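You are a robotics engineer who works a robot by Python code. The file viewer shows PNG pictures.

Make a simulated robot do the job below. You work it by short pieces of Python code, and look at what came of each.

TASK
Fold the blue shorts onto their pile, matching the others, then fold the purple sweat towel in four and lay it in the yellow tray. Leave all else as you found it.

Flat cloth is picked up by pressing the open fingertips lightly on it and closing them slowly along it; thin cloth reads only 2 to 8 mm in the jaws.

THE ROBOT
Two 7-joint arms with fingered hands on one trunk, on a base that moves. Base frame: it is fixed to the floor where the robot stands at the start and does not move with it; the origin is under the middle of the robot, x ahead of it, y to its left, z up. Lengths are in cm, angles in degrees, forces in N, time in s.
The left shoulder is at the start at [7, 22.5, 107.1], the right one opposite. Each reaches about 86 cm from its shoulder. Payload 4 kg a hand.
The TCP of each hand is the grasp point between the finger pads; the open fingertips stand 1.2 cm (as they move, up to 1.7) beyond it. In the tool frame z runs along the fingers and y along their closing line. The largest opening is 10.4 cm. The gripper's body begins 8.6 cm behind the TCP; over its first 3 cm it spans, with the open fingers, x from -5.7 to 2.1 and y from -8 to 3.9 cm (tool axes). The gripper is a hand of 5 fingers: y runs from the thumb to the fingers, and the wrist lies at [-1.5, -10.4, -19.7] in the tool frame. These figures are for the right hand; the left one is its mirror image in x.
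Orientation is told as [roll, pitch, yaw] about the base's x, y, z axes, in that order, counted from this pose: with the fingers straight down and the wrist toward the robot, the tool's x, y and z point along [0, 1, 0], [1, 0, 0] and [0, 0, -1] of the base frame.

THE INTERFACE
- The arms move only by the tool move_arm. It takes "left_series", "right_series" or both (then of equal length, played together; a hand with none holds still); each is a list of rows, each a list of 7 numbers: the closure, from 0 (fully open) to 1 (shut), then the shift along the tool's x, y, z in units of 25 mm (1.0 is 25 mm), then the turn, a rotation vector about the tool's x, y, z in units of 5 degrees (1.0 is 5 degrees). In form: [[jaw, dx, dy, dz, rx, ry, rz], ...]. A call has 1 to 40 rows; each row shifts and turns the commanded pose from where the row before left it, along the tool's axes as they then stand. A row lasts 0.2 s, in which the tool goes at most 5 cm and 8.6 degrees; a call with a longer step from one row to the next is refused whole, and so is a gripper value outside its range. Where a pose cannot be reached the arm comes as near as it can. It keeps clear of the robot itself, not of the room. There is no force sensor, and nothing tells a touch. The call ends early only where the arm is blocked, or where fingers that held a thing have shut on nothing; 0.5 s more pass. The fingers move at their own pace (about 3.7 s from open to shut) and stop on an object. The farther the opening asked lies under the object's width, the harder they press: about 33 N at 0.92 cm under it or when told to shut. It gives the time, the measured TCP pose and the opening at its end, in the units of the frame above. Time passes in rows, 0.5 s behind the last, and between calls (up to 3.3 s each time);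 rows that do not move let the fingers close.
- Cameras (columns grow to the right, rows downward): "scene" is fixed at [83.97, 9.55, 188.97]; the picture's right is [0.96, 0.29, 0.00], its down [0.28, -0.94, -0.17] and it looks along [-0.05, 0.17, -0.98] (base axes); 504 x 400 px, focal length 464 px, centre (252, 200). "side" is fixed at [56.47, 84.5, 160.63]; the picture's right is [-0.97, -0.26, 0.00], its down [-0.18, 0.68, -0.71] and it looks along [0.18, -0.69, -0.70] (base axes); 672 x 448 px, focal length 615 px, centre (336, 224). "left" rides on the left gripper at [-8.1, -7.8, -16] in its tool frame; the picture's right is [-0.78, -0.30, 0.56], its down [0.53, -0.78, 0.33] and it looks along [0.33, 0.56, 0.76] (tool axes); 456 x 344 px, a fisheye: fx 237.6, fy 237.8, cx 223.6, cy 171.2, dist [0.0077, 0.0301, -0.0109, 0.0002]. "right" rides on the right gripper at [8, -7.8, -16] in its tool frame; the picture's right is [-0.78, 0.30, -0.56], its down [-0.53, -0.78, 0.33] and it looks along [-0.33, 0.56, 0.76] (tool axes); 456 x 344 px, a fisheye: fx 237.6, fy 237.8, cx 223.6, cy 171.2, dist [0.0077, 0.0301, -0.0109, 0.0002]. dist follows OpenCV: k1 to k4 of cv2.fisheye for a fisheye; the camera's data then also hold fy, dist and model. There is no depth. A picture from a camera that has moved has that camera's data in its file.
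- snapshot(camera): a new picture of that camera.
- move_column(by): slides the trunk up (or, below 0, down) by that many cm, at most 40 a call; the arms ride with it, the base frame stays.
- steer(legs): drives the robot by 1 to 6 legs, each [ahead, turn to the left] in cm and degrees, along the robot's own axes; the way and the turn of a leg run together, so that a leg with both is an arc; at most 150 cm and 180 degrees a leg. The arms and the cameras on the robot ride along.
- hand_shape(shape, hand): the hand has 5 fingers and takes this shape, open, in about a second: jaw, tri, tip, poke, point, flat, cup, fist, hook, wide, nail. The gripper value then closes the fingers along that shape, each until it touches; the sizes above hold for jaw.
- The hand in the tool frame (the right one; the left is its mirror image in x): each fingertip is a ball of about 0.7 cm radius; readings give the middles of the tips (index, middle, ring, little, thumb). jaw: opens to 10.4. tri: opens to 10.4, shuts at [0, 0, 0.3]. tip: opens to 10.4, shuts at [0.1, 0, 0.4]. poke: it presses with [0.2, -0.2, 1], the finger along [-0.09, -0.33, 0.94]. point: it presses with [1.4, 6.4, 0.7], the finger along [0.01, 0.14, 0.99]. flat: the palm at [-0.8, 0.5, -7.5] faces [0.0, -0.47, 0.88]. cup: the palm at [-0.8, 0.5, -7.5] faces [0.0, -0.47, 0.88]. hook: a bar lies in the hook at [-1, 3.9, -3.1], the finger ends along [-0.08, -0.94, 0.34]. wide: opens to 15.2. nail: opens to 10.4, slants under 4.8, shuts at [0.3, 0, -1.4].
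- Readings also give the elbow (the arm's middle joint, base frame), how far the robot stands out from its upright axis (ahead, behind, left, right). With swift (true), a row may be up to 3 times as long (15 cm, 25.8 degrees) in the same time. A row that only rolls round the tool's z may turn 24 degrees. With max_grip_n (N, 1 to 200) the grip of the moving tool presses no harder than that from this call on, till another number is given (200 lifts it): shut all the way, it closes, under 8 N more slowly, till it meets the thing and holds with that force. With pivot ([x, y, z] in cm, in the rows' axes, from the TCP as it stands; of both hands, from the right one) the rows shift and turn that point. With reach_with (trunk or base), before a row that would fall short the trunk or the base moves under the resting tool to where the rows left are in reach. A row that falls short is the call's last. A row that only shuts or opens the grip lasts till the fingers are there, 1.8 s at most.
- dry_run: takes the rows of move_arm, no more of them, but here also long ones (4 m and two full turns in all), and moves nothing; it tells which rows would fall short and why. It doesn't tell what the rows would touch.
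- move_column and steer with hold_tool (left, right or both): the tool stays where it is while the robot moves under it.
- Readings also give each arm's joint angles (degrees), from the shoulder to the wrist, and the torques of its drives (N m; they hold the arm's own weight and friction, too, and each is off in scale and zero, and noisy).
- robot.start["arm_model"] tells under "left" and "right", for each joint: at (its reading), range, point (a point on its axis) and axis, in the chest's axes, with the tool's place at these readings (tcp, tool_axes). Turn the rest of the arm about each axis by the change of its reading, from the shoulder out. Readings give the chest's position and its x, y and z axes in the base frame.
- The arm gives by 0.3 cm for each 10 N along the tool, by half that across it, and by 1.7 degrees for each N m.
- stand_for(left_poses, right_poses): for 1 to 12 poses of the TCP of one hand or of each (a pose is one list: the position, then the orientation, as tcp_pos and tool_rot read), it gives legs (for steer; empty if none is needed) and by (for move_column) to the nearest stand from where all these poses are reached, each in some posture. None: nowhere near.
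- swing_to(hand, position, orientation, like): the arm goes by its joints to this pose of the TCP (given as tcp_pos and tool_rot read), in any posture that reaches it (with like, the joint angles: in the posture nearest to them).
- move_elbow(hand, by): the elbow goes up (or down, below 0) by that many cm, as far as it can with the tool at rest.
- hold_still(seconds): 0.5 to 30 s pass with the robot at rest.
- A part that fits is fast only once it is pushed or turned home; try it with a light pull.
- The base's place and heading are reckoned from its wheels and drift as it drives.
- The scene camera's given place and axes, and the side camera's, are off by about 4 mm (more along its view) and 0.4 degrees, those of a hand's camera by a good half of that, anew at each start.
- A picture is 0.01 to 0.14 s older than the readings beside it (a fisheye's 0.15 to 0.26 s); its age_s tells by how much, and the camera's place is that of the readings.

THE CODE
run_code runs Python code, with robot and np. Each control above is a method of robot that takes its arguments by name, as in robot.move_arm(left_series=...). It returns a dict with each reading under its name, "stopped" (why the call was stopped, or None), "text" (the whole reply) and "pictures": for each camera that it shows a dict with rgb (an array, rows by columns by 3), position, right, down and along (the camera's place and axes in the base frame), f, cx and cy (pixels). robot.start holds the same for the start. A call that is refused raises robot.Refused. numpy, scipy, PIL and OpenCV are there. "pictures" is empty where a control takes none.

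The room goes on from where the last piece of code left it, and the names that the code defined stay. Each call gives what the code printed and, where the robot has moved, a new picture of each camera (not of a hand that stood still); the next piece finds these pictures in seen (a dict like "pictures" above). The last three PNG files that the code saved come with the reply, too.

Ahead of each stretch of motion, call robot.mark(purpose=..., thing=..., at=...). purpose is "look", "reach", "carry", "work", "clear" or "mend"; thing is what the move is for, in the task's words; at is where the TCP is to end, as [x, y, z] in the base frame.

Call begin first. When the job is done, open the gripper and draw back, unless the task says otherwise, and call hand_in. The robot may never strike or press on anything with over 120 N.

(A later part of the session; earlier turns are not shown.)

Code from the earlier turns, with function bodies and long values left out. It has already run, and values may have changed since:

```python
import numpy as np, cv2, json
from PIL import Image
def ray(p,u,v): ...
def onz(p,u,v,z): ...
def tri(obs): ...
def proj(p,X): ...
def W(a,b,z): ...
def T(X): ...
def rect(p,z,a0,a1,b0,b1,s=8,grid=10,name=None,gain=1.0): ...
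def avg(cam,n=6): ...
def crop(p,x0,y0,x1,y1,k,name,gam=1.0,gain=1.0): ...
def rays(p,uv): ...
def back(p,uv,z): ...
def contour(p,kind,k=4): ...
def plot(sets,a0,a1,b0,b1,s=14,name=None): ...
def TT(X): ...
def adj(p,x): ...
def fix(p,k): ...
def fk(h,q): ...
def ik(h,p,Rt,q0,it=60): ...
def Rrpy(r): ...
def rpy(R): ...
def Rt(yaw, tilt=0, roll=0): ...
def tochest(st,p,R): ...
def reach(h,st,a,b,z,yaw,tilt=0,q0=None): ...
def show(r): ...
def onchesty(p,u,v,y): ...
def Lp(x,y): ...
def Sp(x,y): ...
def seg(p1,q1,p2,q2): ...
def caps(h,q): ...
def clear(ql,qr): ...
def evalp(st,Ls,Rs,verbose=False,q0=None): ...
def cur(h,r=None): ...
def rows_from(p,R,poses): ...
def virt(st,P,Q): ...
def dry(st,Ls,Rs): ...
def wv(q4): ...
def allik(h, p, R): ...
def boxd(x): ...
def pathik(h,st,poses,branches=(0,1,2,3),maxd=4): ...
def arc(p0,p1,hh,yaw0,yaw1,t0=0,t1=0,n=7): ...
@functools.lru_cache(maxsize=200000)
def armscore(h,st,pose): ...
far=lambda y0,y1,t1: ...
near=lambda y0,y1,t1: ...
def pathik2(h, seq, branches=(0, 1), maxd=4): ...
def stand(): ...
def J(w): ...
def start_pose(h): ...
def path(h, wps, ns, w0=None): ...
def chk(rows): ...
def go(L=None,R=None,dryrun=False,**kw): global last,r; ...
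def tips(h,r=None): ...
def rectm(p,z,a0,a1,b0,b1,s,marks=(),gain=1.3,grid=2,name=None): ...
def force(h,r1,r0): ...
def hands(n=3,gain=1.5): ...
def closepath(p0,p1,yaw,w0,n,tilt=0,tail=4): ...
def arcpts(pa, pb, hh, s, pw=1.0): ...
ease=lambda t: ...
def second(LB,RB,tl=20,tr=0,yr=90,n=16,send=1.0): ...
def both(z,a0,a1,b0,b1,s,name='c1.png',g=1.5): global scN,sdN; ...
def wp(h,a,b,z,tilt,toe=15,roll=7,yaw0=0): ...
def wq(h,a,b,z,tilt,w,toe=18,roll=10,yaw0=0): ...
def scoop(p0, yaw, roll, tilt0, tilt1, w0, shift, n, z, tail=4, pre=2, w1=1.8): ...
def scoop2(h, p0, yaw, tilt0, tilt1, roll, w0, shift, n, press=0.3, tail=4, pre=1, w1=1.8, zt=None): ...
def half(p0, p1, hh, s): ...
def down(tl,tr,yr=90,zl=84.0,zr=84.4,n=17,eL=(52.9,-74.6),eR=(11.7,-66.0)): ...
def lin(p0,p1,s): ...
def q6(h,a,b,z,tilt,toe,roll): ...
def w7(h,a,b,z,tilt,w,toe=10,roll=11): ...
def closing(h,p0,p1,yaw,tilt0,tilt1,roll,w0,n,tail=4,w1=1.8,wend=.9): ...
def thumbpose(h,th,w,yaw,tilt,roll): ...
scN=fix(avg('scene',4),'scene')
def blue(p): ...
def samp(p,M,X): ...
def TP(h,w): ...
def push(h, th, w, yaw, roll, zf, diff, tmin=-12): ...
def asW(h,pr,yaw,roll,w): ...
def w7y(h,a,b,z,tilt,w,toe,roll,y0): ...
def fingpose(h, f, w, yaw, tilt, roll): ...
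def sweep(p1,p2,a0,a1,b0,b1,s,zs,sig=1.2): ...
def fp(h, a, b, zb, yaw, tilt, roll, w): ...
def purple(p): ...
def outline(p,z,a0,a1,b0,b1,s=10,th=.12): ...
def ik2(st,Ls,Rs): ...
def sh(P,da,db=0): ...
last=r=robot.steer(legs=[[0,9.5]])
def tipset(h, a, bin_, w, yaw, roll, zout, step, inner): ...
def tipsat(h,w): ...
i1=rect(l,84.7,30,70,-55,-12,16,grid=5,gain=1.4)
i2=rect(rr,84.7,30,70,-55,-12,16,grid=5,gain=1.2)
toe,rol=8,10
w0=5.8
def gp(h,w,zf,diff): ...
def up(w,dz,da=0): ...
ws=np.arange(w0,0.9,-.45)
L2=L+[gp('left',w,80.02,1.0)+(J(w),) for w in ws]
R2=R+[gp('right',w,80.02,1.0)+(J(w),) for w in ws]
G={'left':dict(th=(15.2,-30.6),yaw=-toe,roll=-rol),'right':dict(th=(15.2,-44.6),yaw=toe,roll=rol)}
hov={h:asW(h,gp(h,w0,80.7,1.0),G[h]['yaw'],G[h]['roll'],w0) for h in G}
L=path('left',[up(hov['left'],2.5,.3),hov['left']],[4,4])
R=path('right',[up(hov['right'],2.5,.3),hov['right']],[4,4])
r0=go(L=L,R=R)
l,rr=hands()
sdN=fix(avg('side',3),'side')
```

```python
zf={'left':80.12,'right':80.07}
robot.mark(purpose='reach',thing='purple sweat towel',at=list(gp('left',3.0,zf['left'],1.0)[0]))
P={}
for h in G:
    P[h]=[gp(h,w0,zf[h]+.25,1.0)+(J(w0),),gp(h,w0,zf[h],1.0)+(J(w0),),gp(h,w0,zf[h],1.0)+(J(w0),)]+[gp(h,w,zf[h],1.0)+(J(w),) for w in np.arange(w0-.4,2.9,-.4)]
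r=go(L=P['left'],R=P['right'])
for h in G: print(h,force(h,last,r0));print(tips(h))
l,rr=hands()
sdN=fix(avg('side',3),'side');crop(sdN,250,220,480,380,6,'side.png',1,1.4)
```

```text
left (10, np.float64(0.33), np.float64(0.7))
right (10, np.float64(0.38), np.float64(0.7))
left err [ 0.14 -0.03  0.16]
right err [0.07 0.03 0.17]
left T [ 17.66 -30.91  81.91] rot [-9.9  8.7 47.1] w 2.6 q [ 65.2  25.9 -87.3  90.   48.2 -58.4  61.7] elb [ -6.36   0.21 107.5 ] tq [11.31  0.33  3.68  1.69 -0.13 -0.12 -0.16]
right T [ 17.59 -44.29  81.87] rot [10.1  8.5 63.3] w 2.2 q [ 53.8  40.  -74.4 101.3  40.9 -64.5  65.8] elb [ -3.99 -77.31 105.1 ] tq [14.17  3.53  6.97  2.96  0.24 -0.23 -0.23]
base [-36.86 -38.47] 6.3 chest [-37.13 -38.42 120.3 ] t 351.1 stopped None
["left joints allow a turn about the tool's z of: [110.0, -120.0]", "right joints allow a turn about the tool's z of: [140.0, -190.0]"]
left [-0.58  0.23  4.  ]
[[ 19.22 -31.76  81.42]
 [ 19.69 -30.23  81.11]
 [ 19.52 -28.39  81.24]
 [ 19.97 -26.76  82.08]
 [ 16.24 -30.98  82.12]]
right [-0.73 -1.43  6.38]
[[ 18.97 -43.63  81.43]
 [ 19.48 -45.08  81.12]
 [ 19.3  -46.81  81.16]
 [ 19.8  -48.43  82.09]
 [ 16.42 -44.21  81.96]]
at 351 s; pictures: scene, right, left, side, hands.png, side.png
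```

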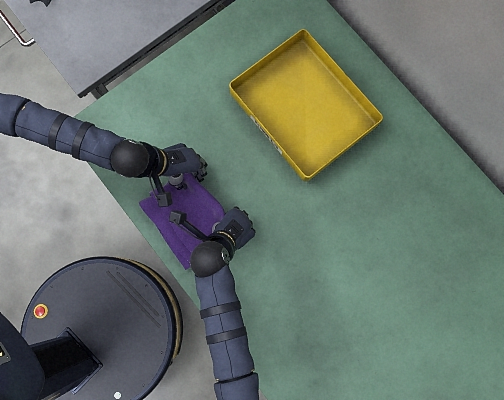

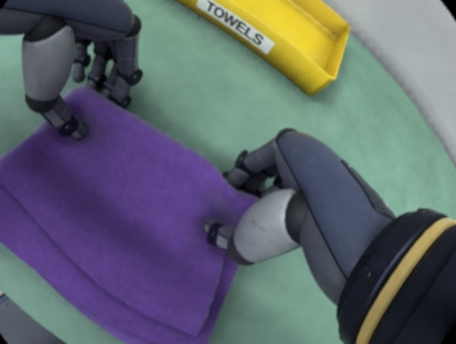

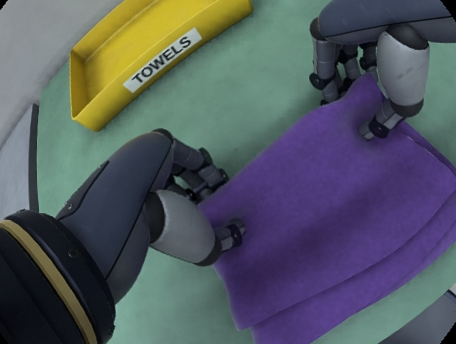

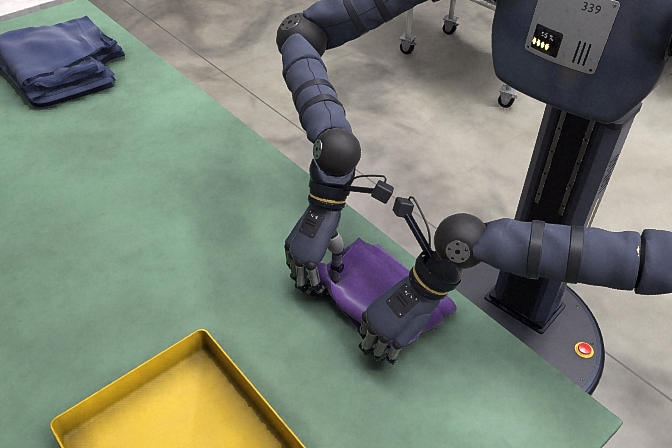

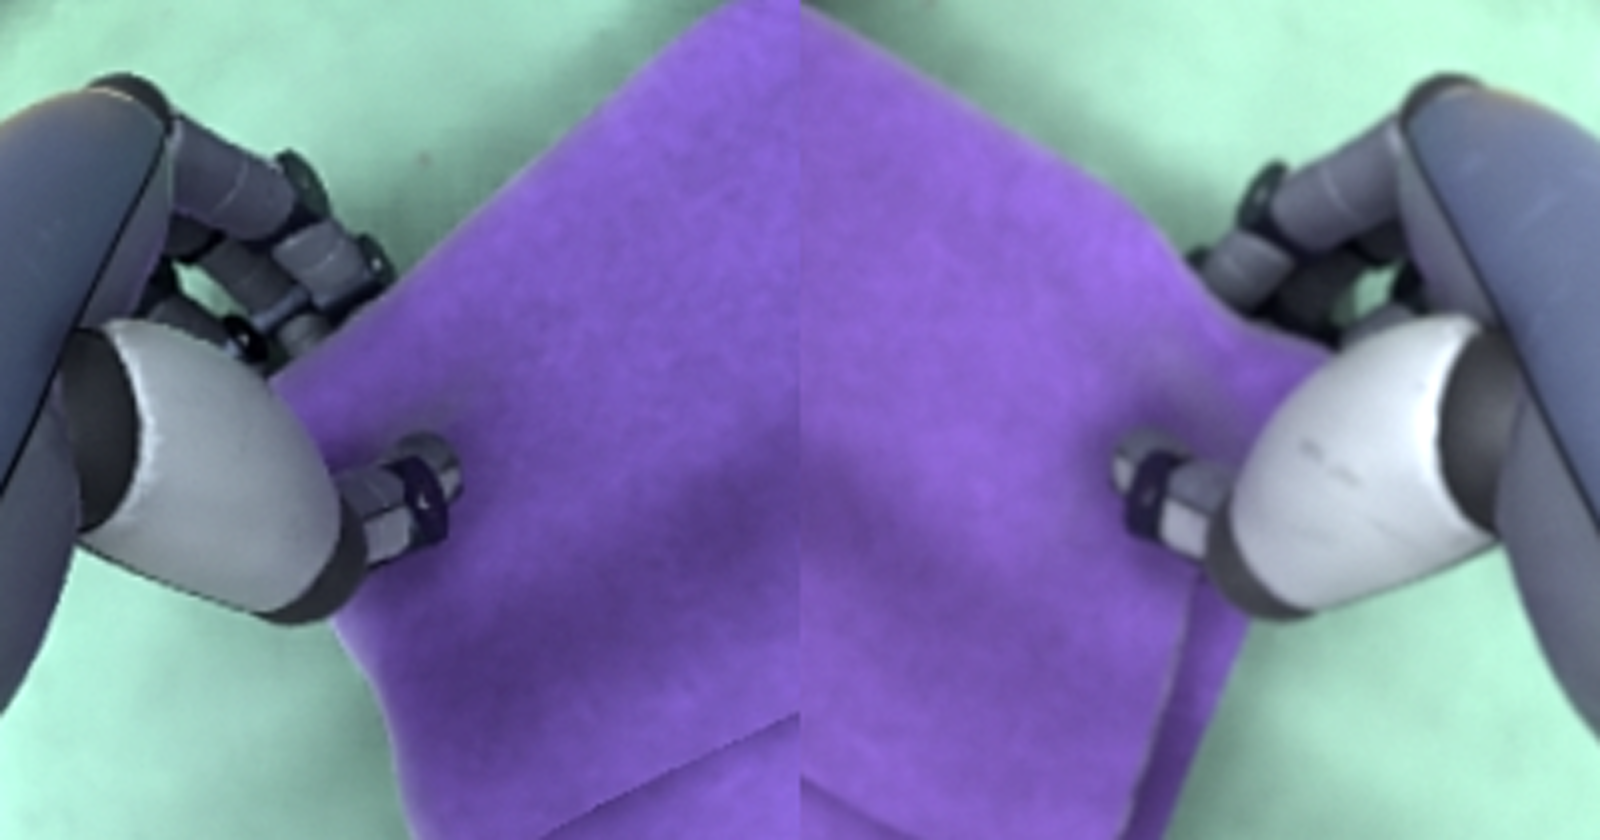

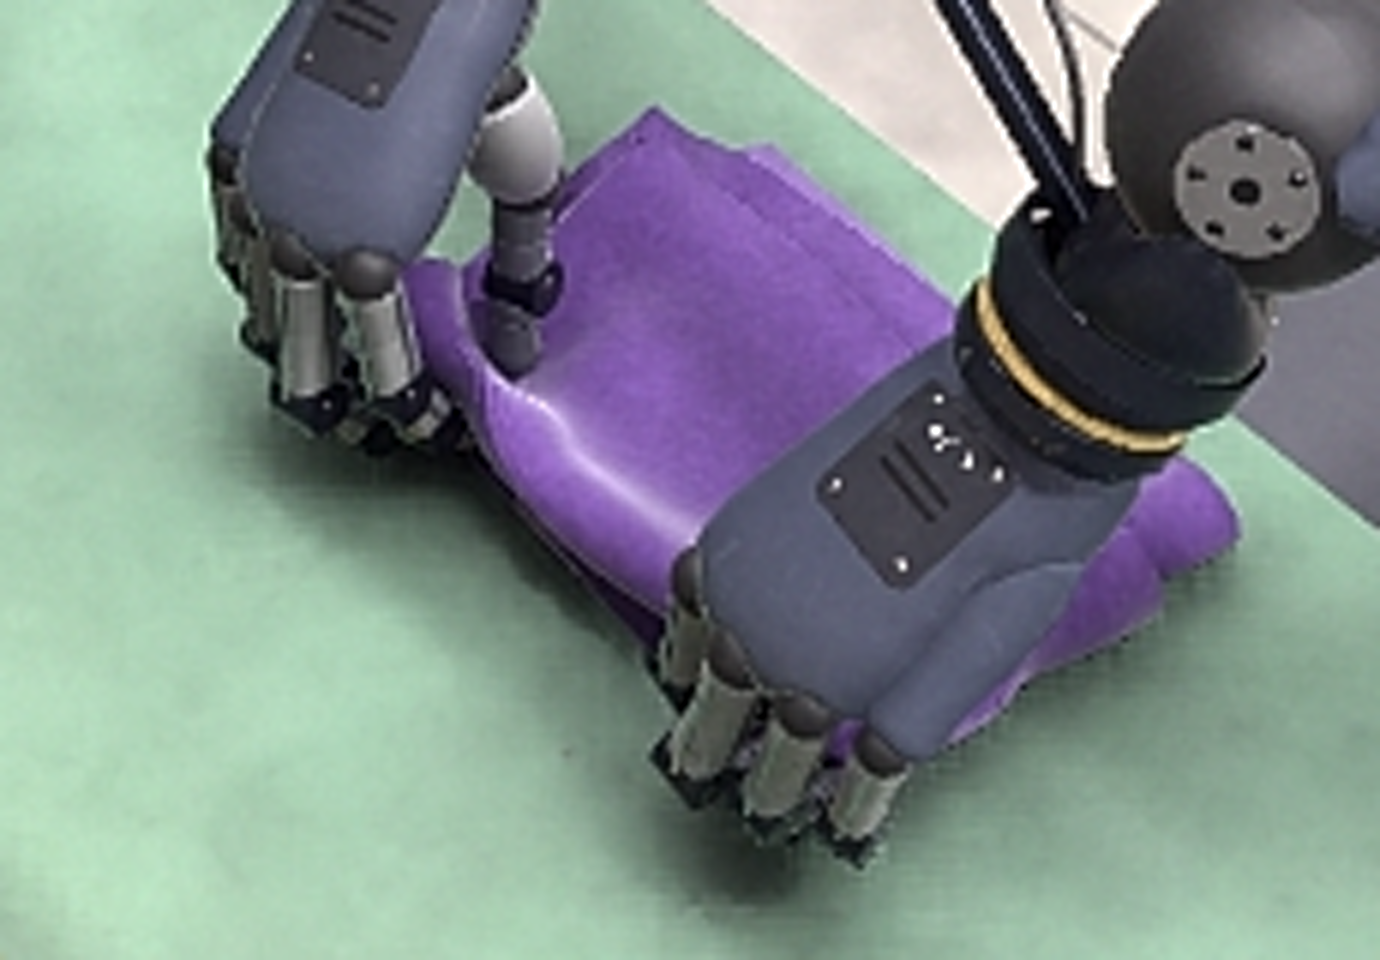

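```python
sdN=fix(avg('side',8),'side');scN=fix(avg('scene',6),'scene')
crop(sdN,280,255,400,375,9,'side.png',.6,1.3)
l=avg('left',6);rr=avg('right',6)
def cr(p,x0,y0,x1,y1,k,gam,g): return cv2.resize(np.clip(255*(p['rgb'][y0:y1,x0:x1]*g/255)**gam,0,255).astype(np.uint8),None,fx=k,fy=k,interpolation=cv2.INTER_CUBIC)
Image.fromarray(np.hstack([cr(l,295,45,435,165,6,.65,1.4),cr(rr,20,45,160,165,6,.65,1.3)])).save('hands.png')
Image.fromarray(np.hstack([rect(scN,80.5,0,30,-55,-22,22,grid=5,gain=1.7),rect(sdN,80.5,0,30,-55,-22,22,grid=5,gain=1.7)])).save('c1.png')
```

```text
at 351 s; pictures: side.png, hands.png, c1.png
```

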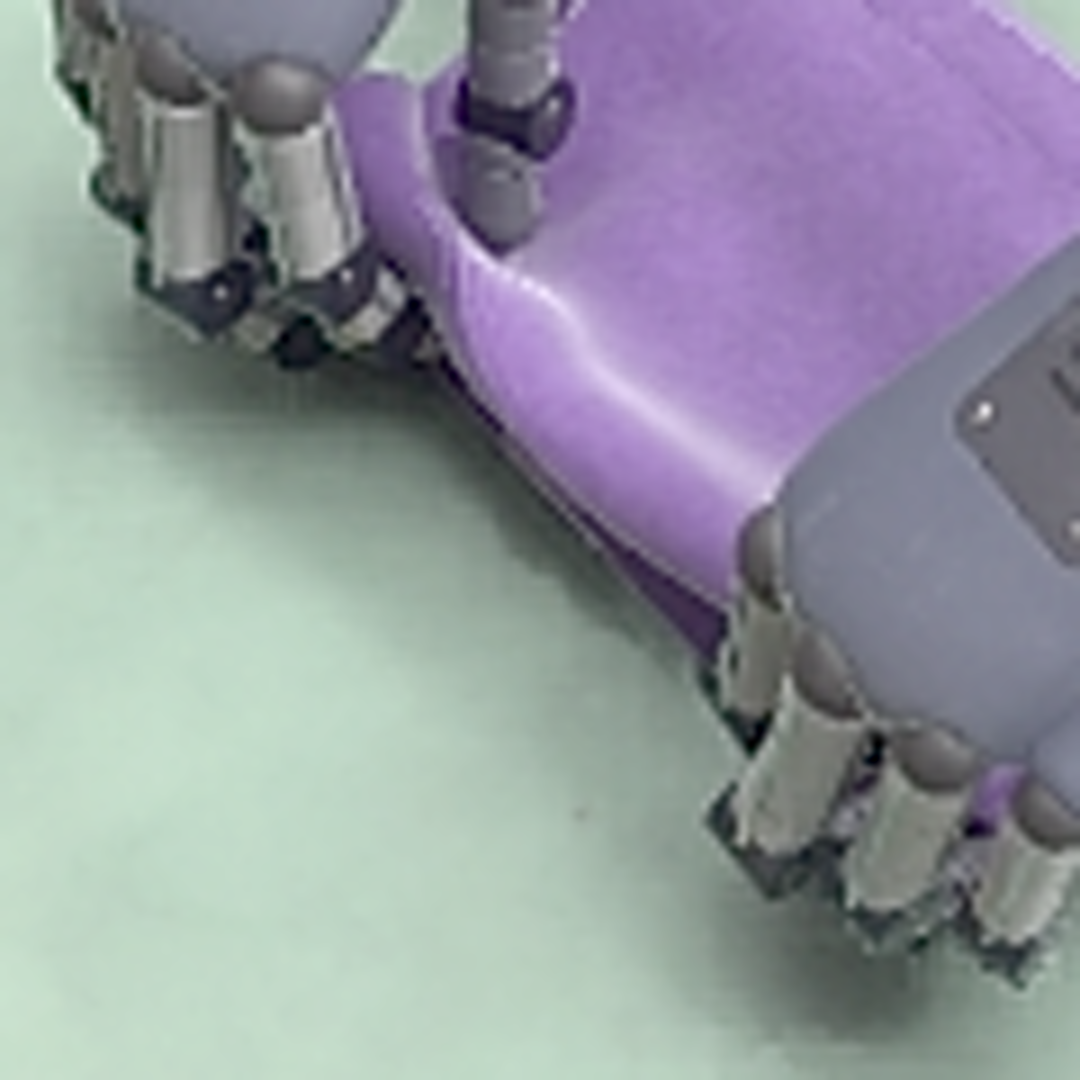

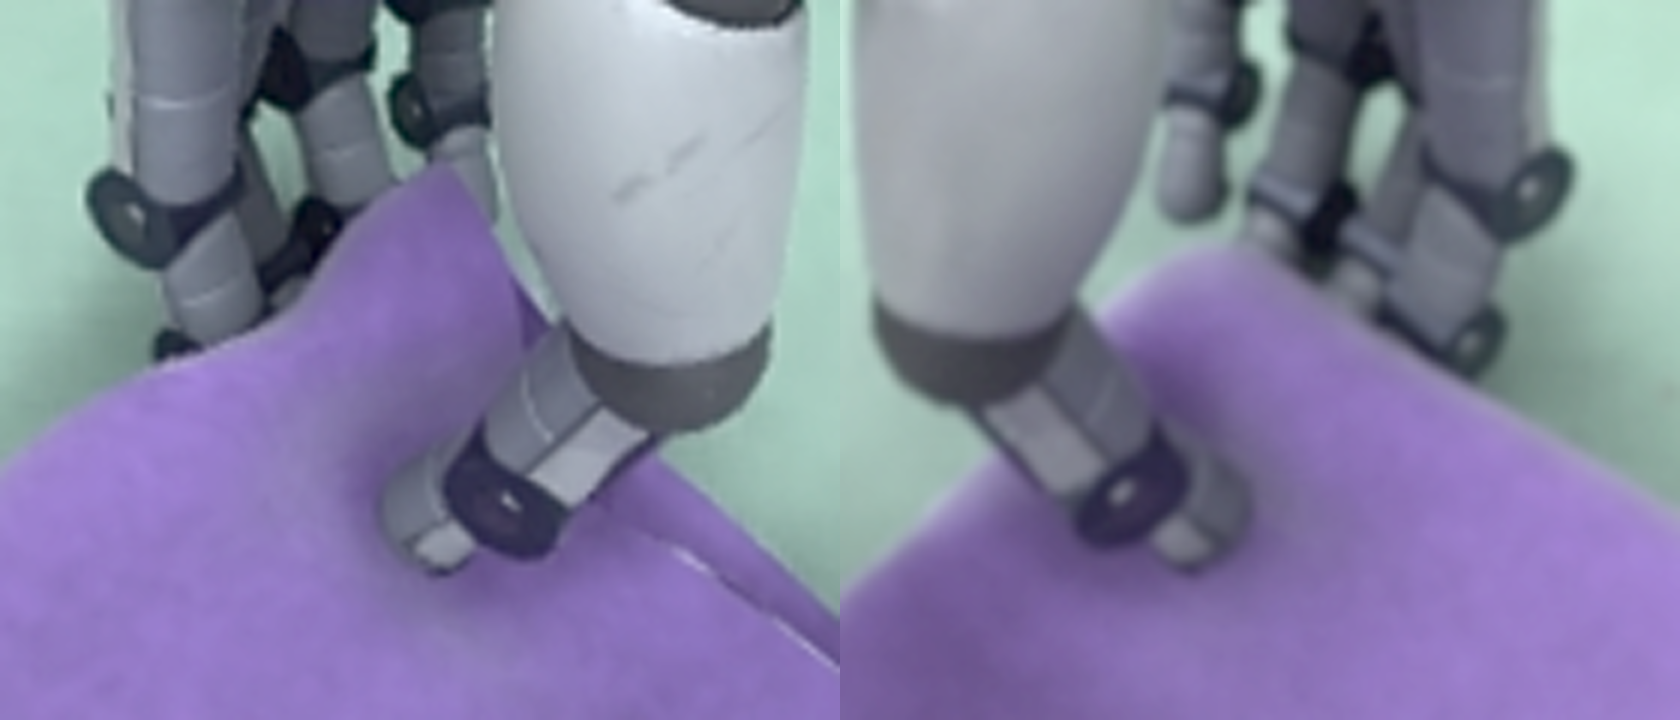

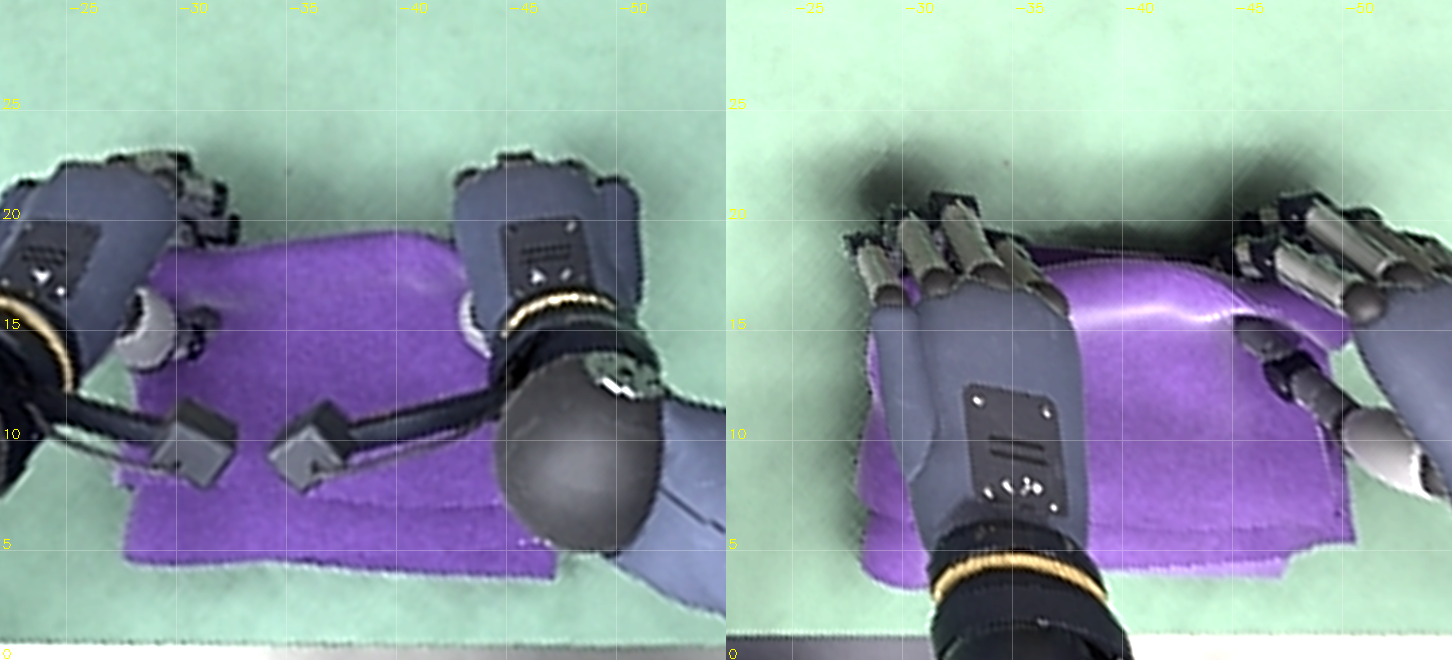

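```python
P={}
for h in G:
    P[h]=[gp(h,w,zf[h]+.03,1.05)+(J(w),) for w in (2.6,2.2,1.8)]+[gp(h,w,zf[h]+.08,1.05)+(1.0,) for w in (1.5,1.3,1.2,1.2,1.2)]
robot.mark(purpose='reach',thing='purple sweat towel',at=list(P['left'][-1][0]))
r=go(L=P['left'],R=P['right'])
for h in G: print(h,force(h,last,r0));print(tips(h))
l,rr=hands()
sdN=fix(avg('side',4),'side');crop(sdN,270,230,470,380,6,'side.png',.7,1.3)
```

```text
left (8, np.float64(0.21), np.float64(1.5))
right (8, np.float64(0.21), np.float64(1.5))
left err [ 0.03 -0.22  0.17]
right err [-0.02  0.08  0.25]
left T [ 16.66 -30.97  82.01] rot [-10.1  15.   47.2] w 0.7 q [ 66.3  24.3 -86.7  87.3  55.9 -62.1  58. ] elb [ -5.7   -0.55 107.9 ] tq [11.71  1.35  3.47  0.56 -0.39 -0.52 -0.24]
right T [ 16.61 -44.36  82.04] rot [10.4 15.1 63.5] w 0.9 q [ 56.3  39.2 -75.1  98.9  49.5 -67.3  62.8] elb [ -3.2  -76.87 105.8 ] tq [13.43  5.56  7.15  1.9  -0.12 -0.45 -0.24]
base [-36.87 -38.46] 6.3 chest [-37.18 -38.43 120.27] t 353.5 stopped None
["left joints allow a turn about the tool's z of: [100.0, -110.0]", "right joints allow a turn about the tool's z of: [140.0, -140.0]"]
left [-2.13 -1.18  4.81]
[[ 17.62 -31.68  81.4 ]
 [ 17.83 -29.99  81.2 ]
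 [ 17.66 -28.33  81.21]
 [ 18.15 -26.66  82.26]
 [ 15.92 -31.02  82.16]]
right [-0.94  1.64  7.31]
[[ 17.75 -43.69  81.45]
 [ 17.81 -45.27  81.24]
 [ 17.59 -46.81  81.19]
 [ 18.22 -48.46  82.24]
 [ 16.18 -44.4   82.2 ]]
at 354 s; pictures: scene, right, left, side, hands.png, side.png
```

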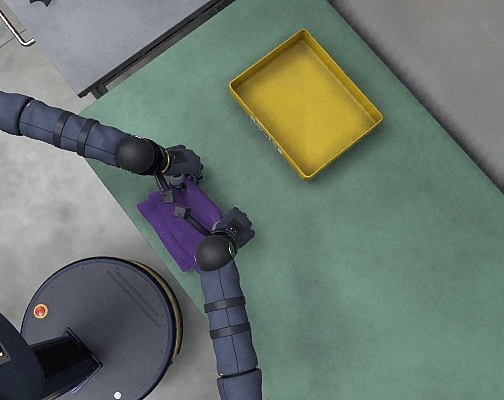

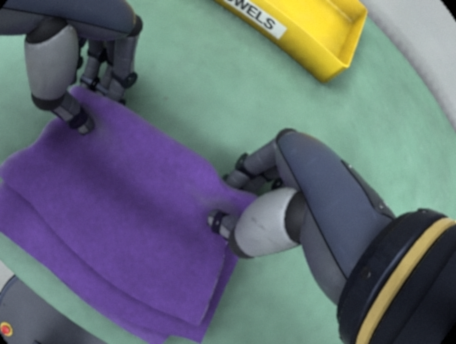

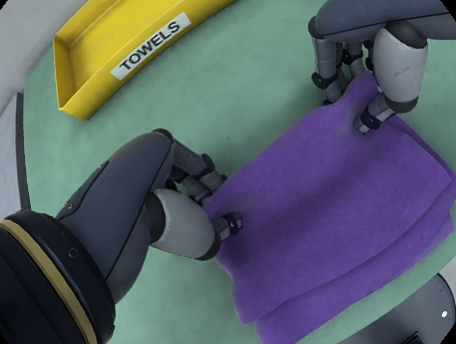

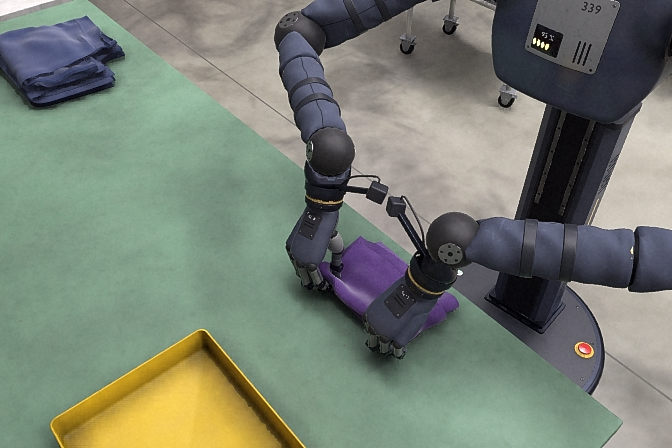

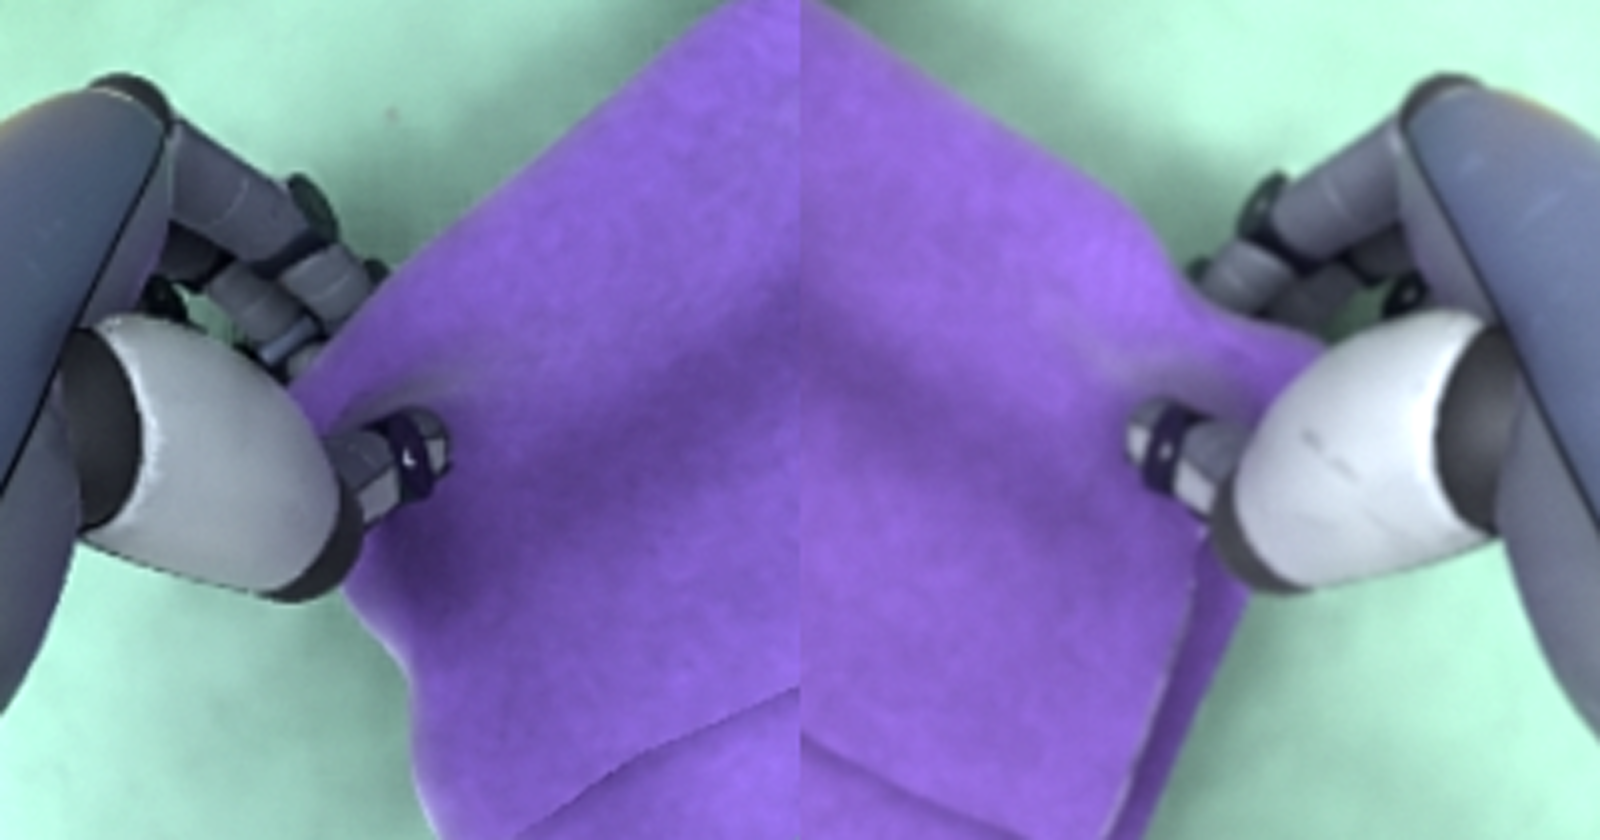

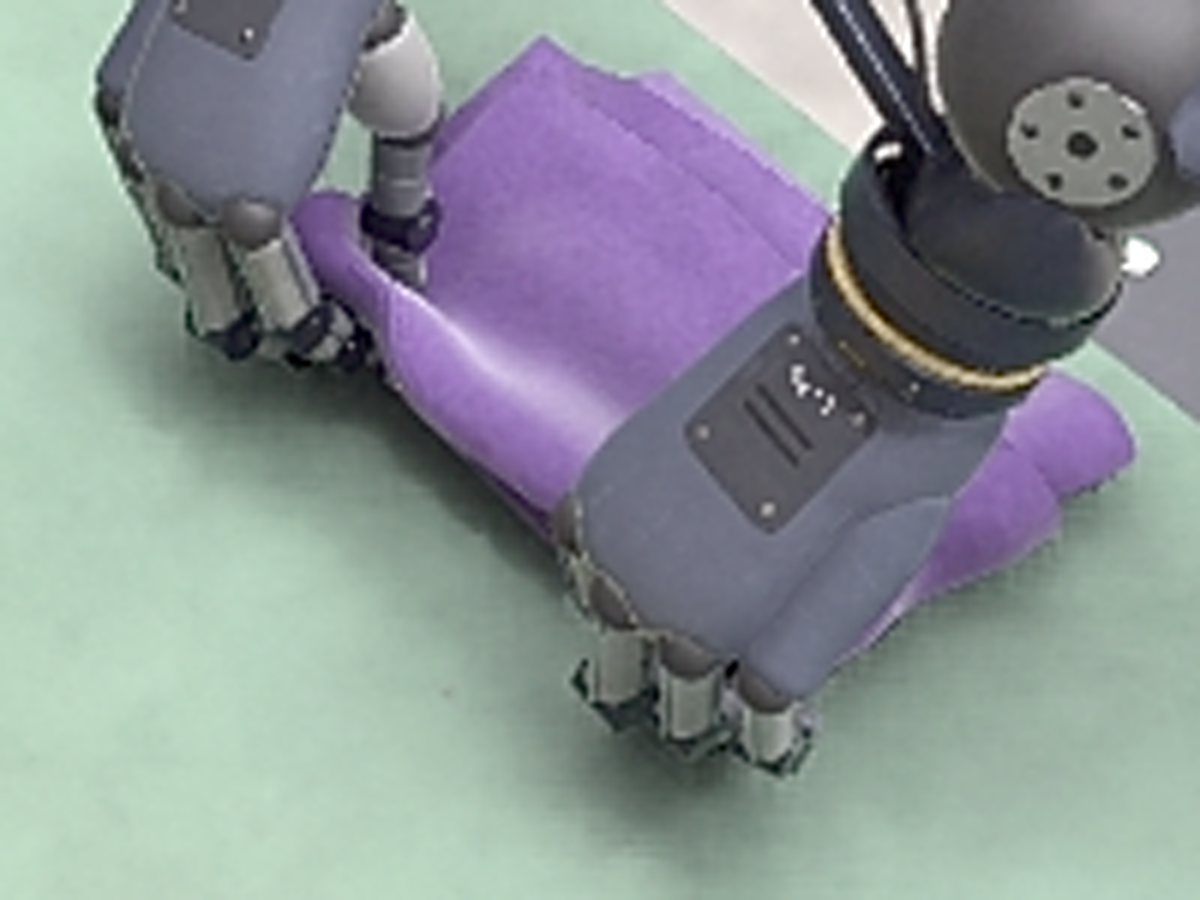

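```python
print([l for l in last['text'].split('\n') if l.startswith('stands')])
print(stand())
def pair(a,bc,z,tilt,sp=13.4,toe=8,rol=10): return q6('left',a,bc+sp/2,z,tilt,toe,rol),q6('right',a,bc-sp/2,z,tilt,toe,rol)
for da in (12,16,20,23):
    st=(-37.1+da*np.cos(np.radians(6.3)),-38.4+da*np.sin(np.radians(6.3)),6.3,120.2)
    seq=[pair(17+da,-35.5,99,-15),pair(48,-33.4,98,-15),pair(49,-33.4,92,-20),pair(54.5,-33.4,83.5,-28),pair(59,-33.4,84,-5),pair(59,-33.4,95,0)]
    Ls=[s[0] for s in seq];Rs=[s[1] for s in seq]
    print(da,ik2(st,Ls,Rs),dry(st,Ls,Rs)['text'][:300])
# floor view
Image.fromarray(np.hstack([rect(scN,10,-70,30,-80,20,7,grid=10,gain=1.3),rect(sdN,10,-70,30,-80,20,7,grid=10,gain=1.2)])).save('c1.png')
```

```text
['stands out: [61.0, 27.0, 41.0, 49.0]']
(-37.17630922129708, -38.43031658316779, 6.187254044820534, 120.27)
12 (-99.0, -99.0, None) left hand would fall short: row 2, 3, 4, 5, 6 (row 2: the arm is stretched; short by 0.9 cm and 0.0 degrees; no clear posture reaches the last pose from here; it does with the base 20.0 cm ahead and 0.0 to the left; with reach_with the robot looks for a place from which the rows are in reach)
right 
16 (-99.0, -99.0, None) left hand would fall short: row 4, 5, 6 (row 4: joint 4 at its end (1 is at the shoulder); short by 10.2 cm and 8.0 degrees; no clear posture reaches the last pose from here; it does with the base 10.0 cm ahead and 0.0 to the left; with reach_with the robot looks for a place from which the rows are 
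20 (-99.0, -99.0, None) left hand would fall short: row 4, 5, 6 (row 4: the arm is stretched; short by 6.1 cm and 5.0 degrees; another posture of the arm reaches the last pose; with reach_with the robot looks for a place from which the rows are in reach)
right hand would fall short: row 4, 5 (row 4: the arm is stretched; s
23 (-99.0, 10.0, None) left hand would fall short: row 4, 5 (row 4: the arm is stretched; short by 3.1 cm and 2.0 degrees; another posture of the arm reaches the last pose; with reach_with the robot looks for a place from which the rows are in reach)
left fingertips at the last pose, as now bent (base frame): [[73.9, 45.9
at 354 s; pictures: scene, side, c1.png
```

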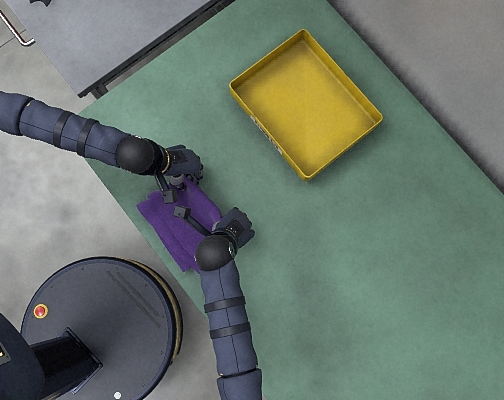

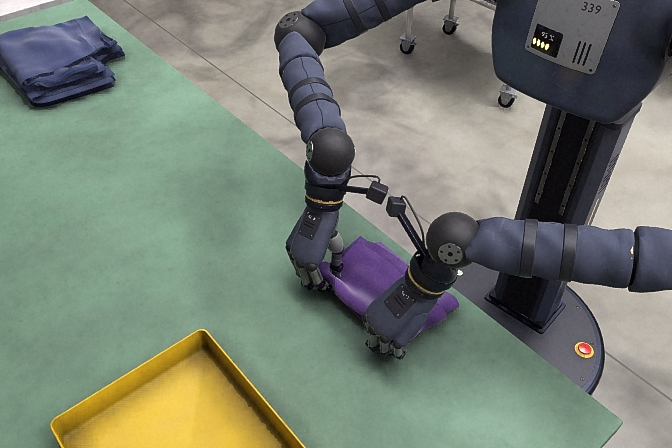

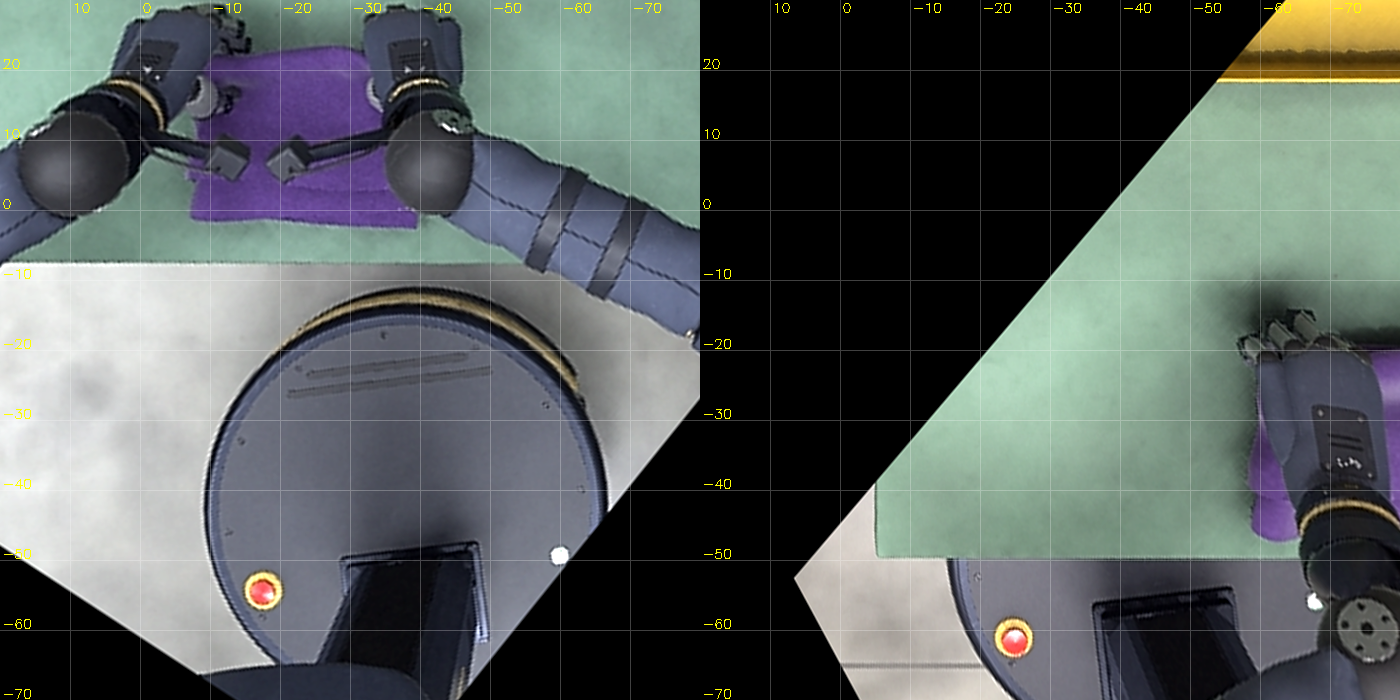

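```python
sp=robot.start['pictures']
print(list(sp))
ims=[cv2.resize(np.clip(255*(sp[k]['rgb']/255.)**.7,0,255).astype(np.uint8),None,fx=2,fy=2,interpolation=cv2.INTER_CUBIC) for k in ('left','right')]
Image.fromarray(np.hstack(ims)).save('c1.png')
for k in ('left','right'): print(T(sp[k]['position']))
for a0 in (-17,-15,-13,-11):
  for cz in (120.2,114):
    for tl in (-15,-20,-25):
        st=(a0,-37.2,2,cz)
        seq=[pair(17+a0+37,-35.5,99,-15),pair(48,-33.4,98,-15),pair(49,-33.4,92,-15),pair(54,-33.4,83.5,tl),pair(58,-33.4,84,-5),pair(58,-33.4,95,0)]
        Ls=[s[0] for s in seq];Rs=[s[1] for s in seq]
        print(a0,cz,tl,ik2(st,Ls,Rs))
names=[k for k,v in globals().items() if isinstance(v,dict) and 'rgb' in v and v.get('model')=='fisheye']
print([(k,T(globals()[k]['position']).round(0).tolist()) for k in names])
```

```text
['scene', 'right', 'left', 'side']
[  1.36   3.3  116.11]
[ -9.73 -16.19 111.43]
-17 120.2 -15 (6.8, 10.0, (-0.9, 6.1))
-17 120.2 -20 (-99.0, -99.0, None)
-17 120.2 -25 (-99.0, -99.0, None)
-17 114 -15 (17.2, 20.5, (-0.9, 7.1))
-17 114 -20 (6.7, 9.5, (-1.3, 6.4))
-17 114 -25 (-99.0, -99.0, None)
-15 120.2 -15 (22.2, 25.1, (-0.9, 7.3))
-15 120.2 -20 (12.8, 15.3, (-1.3, 6.7))
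-15 120.2 -25 (-99.0, -98.9, None)
-15 114 -15 (33.0, 35.9, (-0.9, 7.9))
-15 114 -20 (22.5, 24.9, (-1.3, 7.4))
-15 114 -25 (7.7, 10.2, (-1.8, 6.6))
-13 120.2 -15 (37.6, 37.6, (-0.9, 7.8))
-13 120.2 -20 (28.3, 30.3, (-1.3, 7.4))
-13 120.2 -25 (14.0, 16.1, (-1.8, 6.8))
-13 114 -15 (42.8, 40.2, (-0.9, 8.4))
-13 114 -20 (38.2, 37.0, (-1.3, 8.0))
-13 114 -25 (23.5, 25.7, (-1.8, 7.4))
-11 120.2 -15 (43.9, 41.0, (-0.9, 8.2))
-11 120.2 -20 (40.9, 38.1, (-1.3, 7.9))
-11 120.2 -25 (29.4, 31.2, (-1.8, 7.4))
-11 114 -15 (45.5, 43.3, (-0.9, 8.8))
-11 114 -20 (43.3, 40.4, (-1.3, 8.4))
-11 114 -25 (39.2, 36.9, (-1.8, 8.0))
[('rc', [-10.0, -16.0, 111.0]), ('lc', [1.0, 3.0, 116.0]), ('rc2', [-10.0, -16.0, 111.0]), ('lc2', [1.0, 3.0, 116.0]), ('lc3', [1.0, -69.0, 116.0]), ('l', [13.0, -36.0, 101.0]), ('r_', [1.0, -58.0, 93.0]), ('lc4', [29.0, -67.0, 116.0]), ('rc4', [19.0, -87.0, 111.0]), ('rr', [13.0, -40.0, 101.0]), ('rc5', [5.0, -127.0, 109.0]), ('lc6', [44.0, -100.0, 101.0]), ('rc6', [5.0, -127.0, 101.0]), ('lA', [16.0, -75.0, 107.0]), ('rA', [16.0, -81.0, 107.0])]
at 354 s; pictures: c1.png
```

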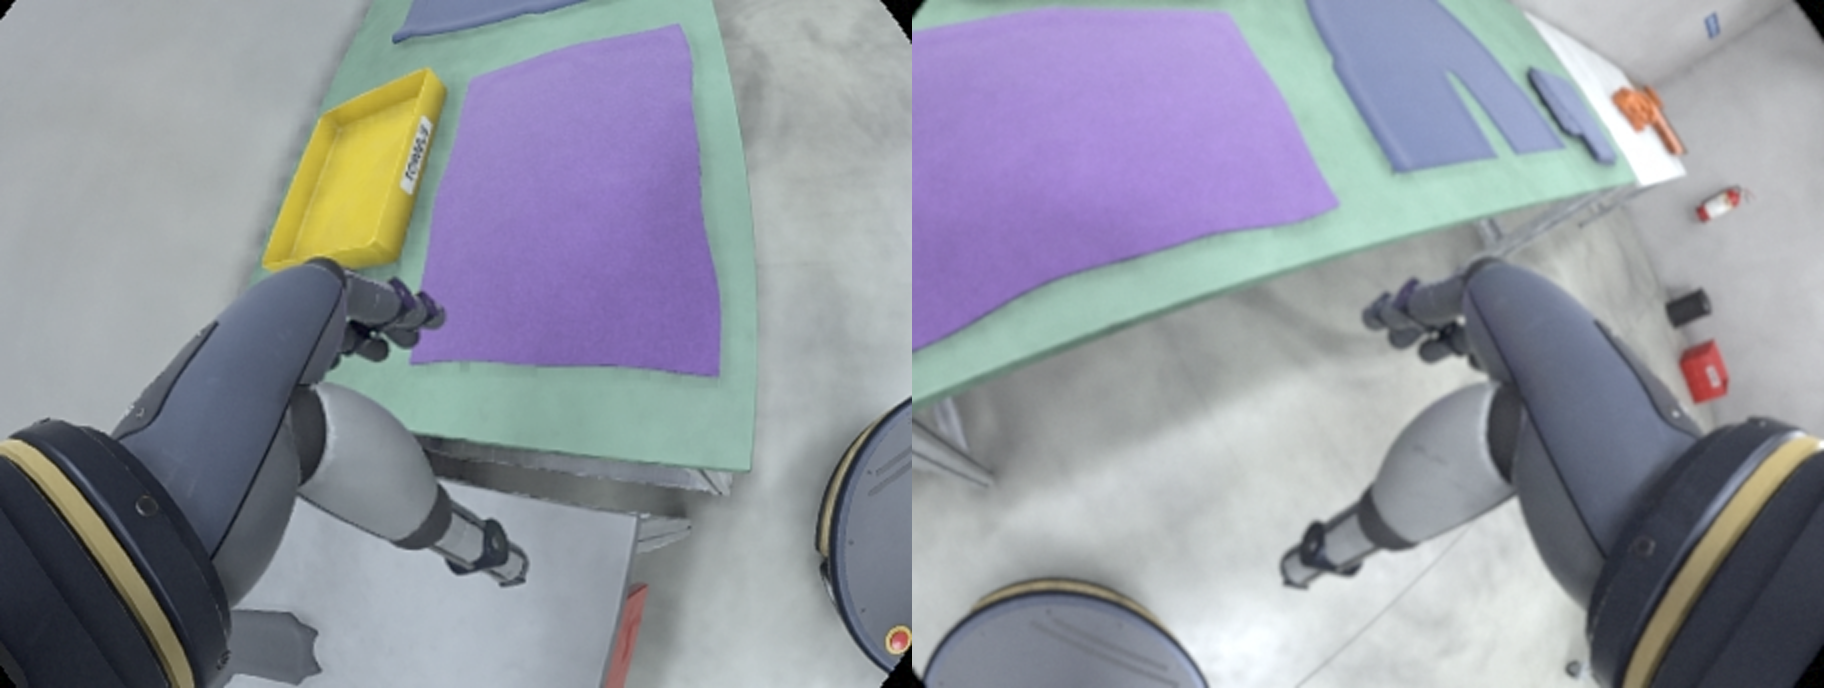

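```python
print(T(onz(sp['right'],39,242,0)),T(onz(sp['left'],363,246,0)),T(onz(sp['left'],363,237,0)))
crop(sp['right'],0,180,90,270,8,'c1.png',.8,1.0)
def pw(a,bc,z,tilt,w=0,sp=13.5,toe=8,rol=10): return w7('left',a,bc+sp/2,z,tilt,w,toe,rol),w7('right',a,bc-sp/2,z,tilt,w,toe,rol)
seq=[pw(16.3,-37.6,86,-14),pw(17,-37.4,93,-10),pw(21,-36.5,99,-8)]
L=path('left',[s[0] for s in seq],[4,4,4]);R=path('right',[s[1] for s in seq],[4,4,4])
d=go(L=L,R=R,dryrun=True)
```

```text
[ 3.73 -3.39  0.  ] [ 4.94 -1.87  0.  ] [ 5.43 -5.96  0.  ]
left (12, np.float64(1.98), np.float64(1.0))
right (12, np.float64(1.98), np.float64(1.0))
every row is in reach
at 354 s; pictures: scene, side, c1.png
```

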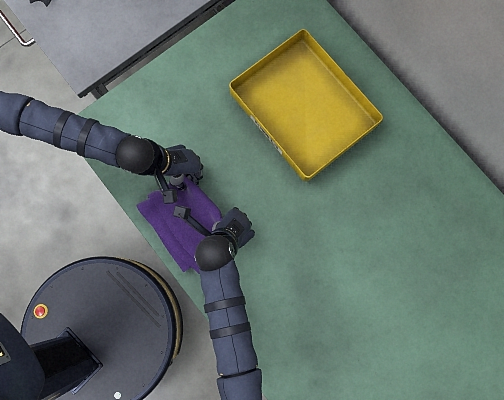

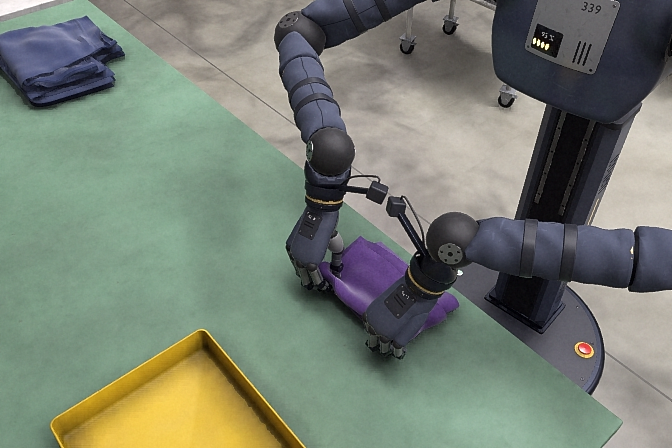

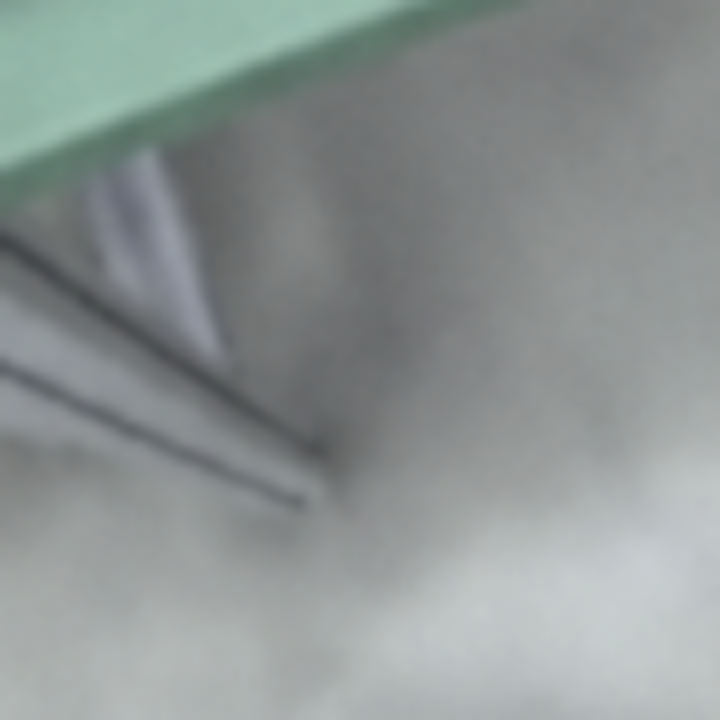

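```python
robot.mark(purpose='carry',thing='purple sweat towel',at=list(W(*seq[-1][0][:3])))
L=path('left',[s[0] for s in seq],[5,5,5]);R=path('right',[s[1] for s in seq],[5,5,5])
r=go(L=L,R=R)
l,rr=hands()
sdN=fix(avg('side',4),'side');crop(sdN,230,170,470,400,5,'side.png',.8,1.3)
```

```text
left (15, np.float64(1.59), np.float64(0.8))
right (15, np.float64(1.59), np.float64(0.8))
left err [ 0.08 -0.13 -0.15]
right err [ 0.03 -0.01 -0.04]
left T [ 21.08 -29.88  98.85] rot [-9.6  8.1 47. ] w 0.04 q [ 80.1  26.4 -78.   91.4  64.2 -72.6  54.4] elb [ -4.09   0.81 115.5 ] tq [14.18  0.35  5.9   1.4  -0.62  0.39  0.05]
right T [ 21.03 -43.26  98.96] rot [10.2  8.4 63.1] w 0.64 q [ 71.3  38.  -66.8 102.2  58.1 -81.   61.2] elb [  0.11 -76.03 112.4 ] tq [18.4   2.38 11.32  2.42 -0.3   0.37  0.01]
base [-36.87 -38.46] 6.3 chest [-37.07 -38.43 120.32] t 357.1 stopped None
["left joints allow a turn about the tool's z of: [110.0, -120.0]", "right joints allow a turn about the tool's z of: [140.0, -140.0]"]
at 359 s; pictures: scene, right, left, side, hands.png, side.png
```

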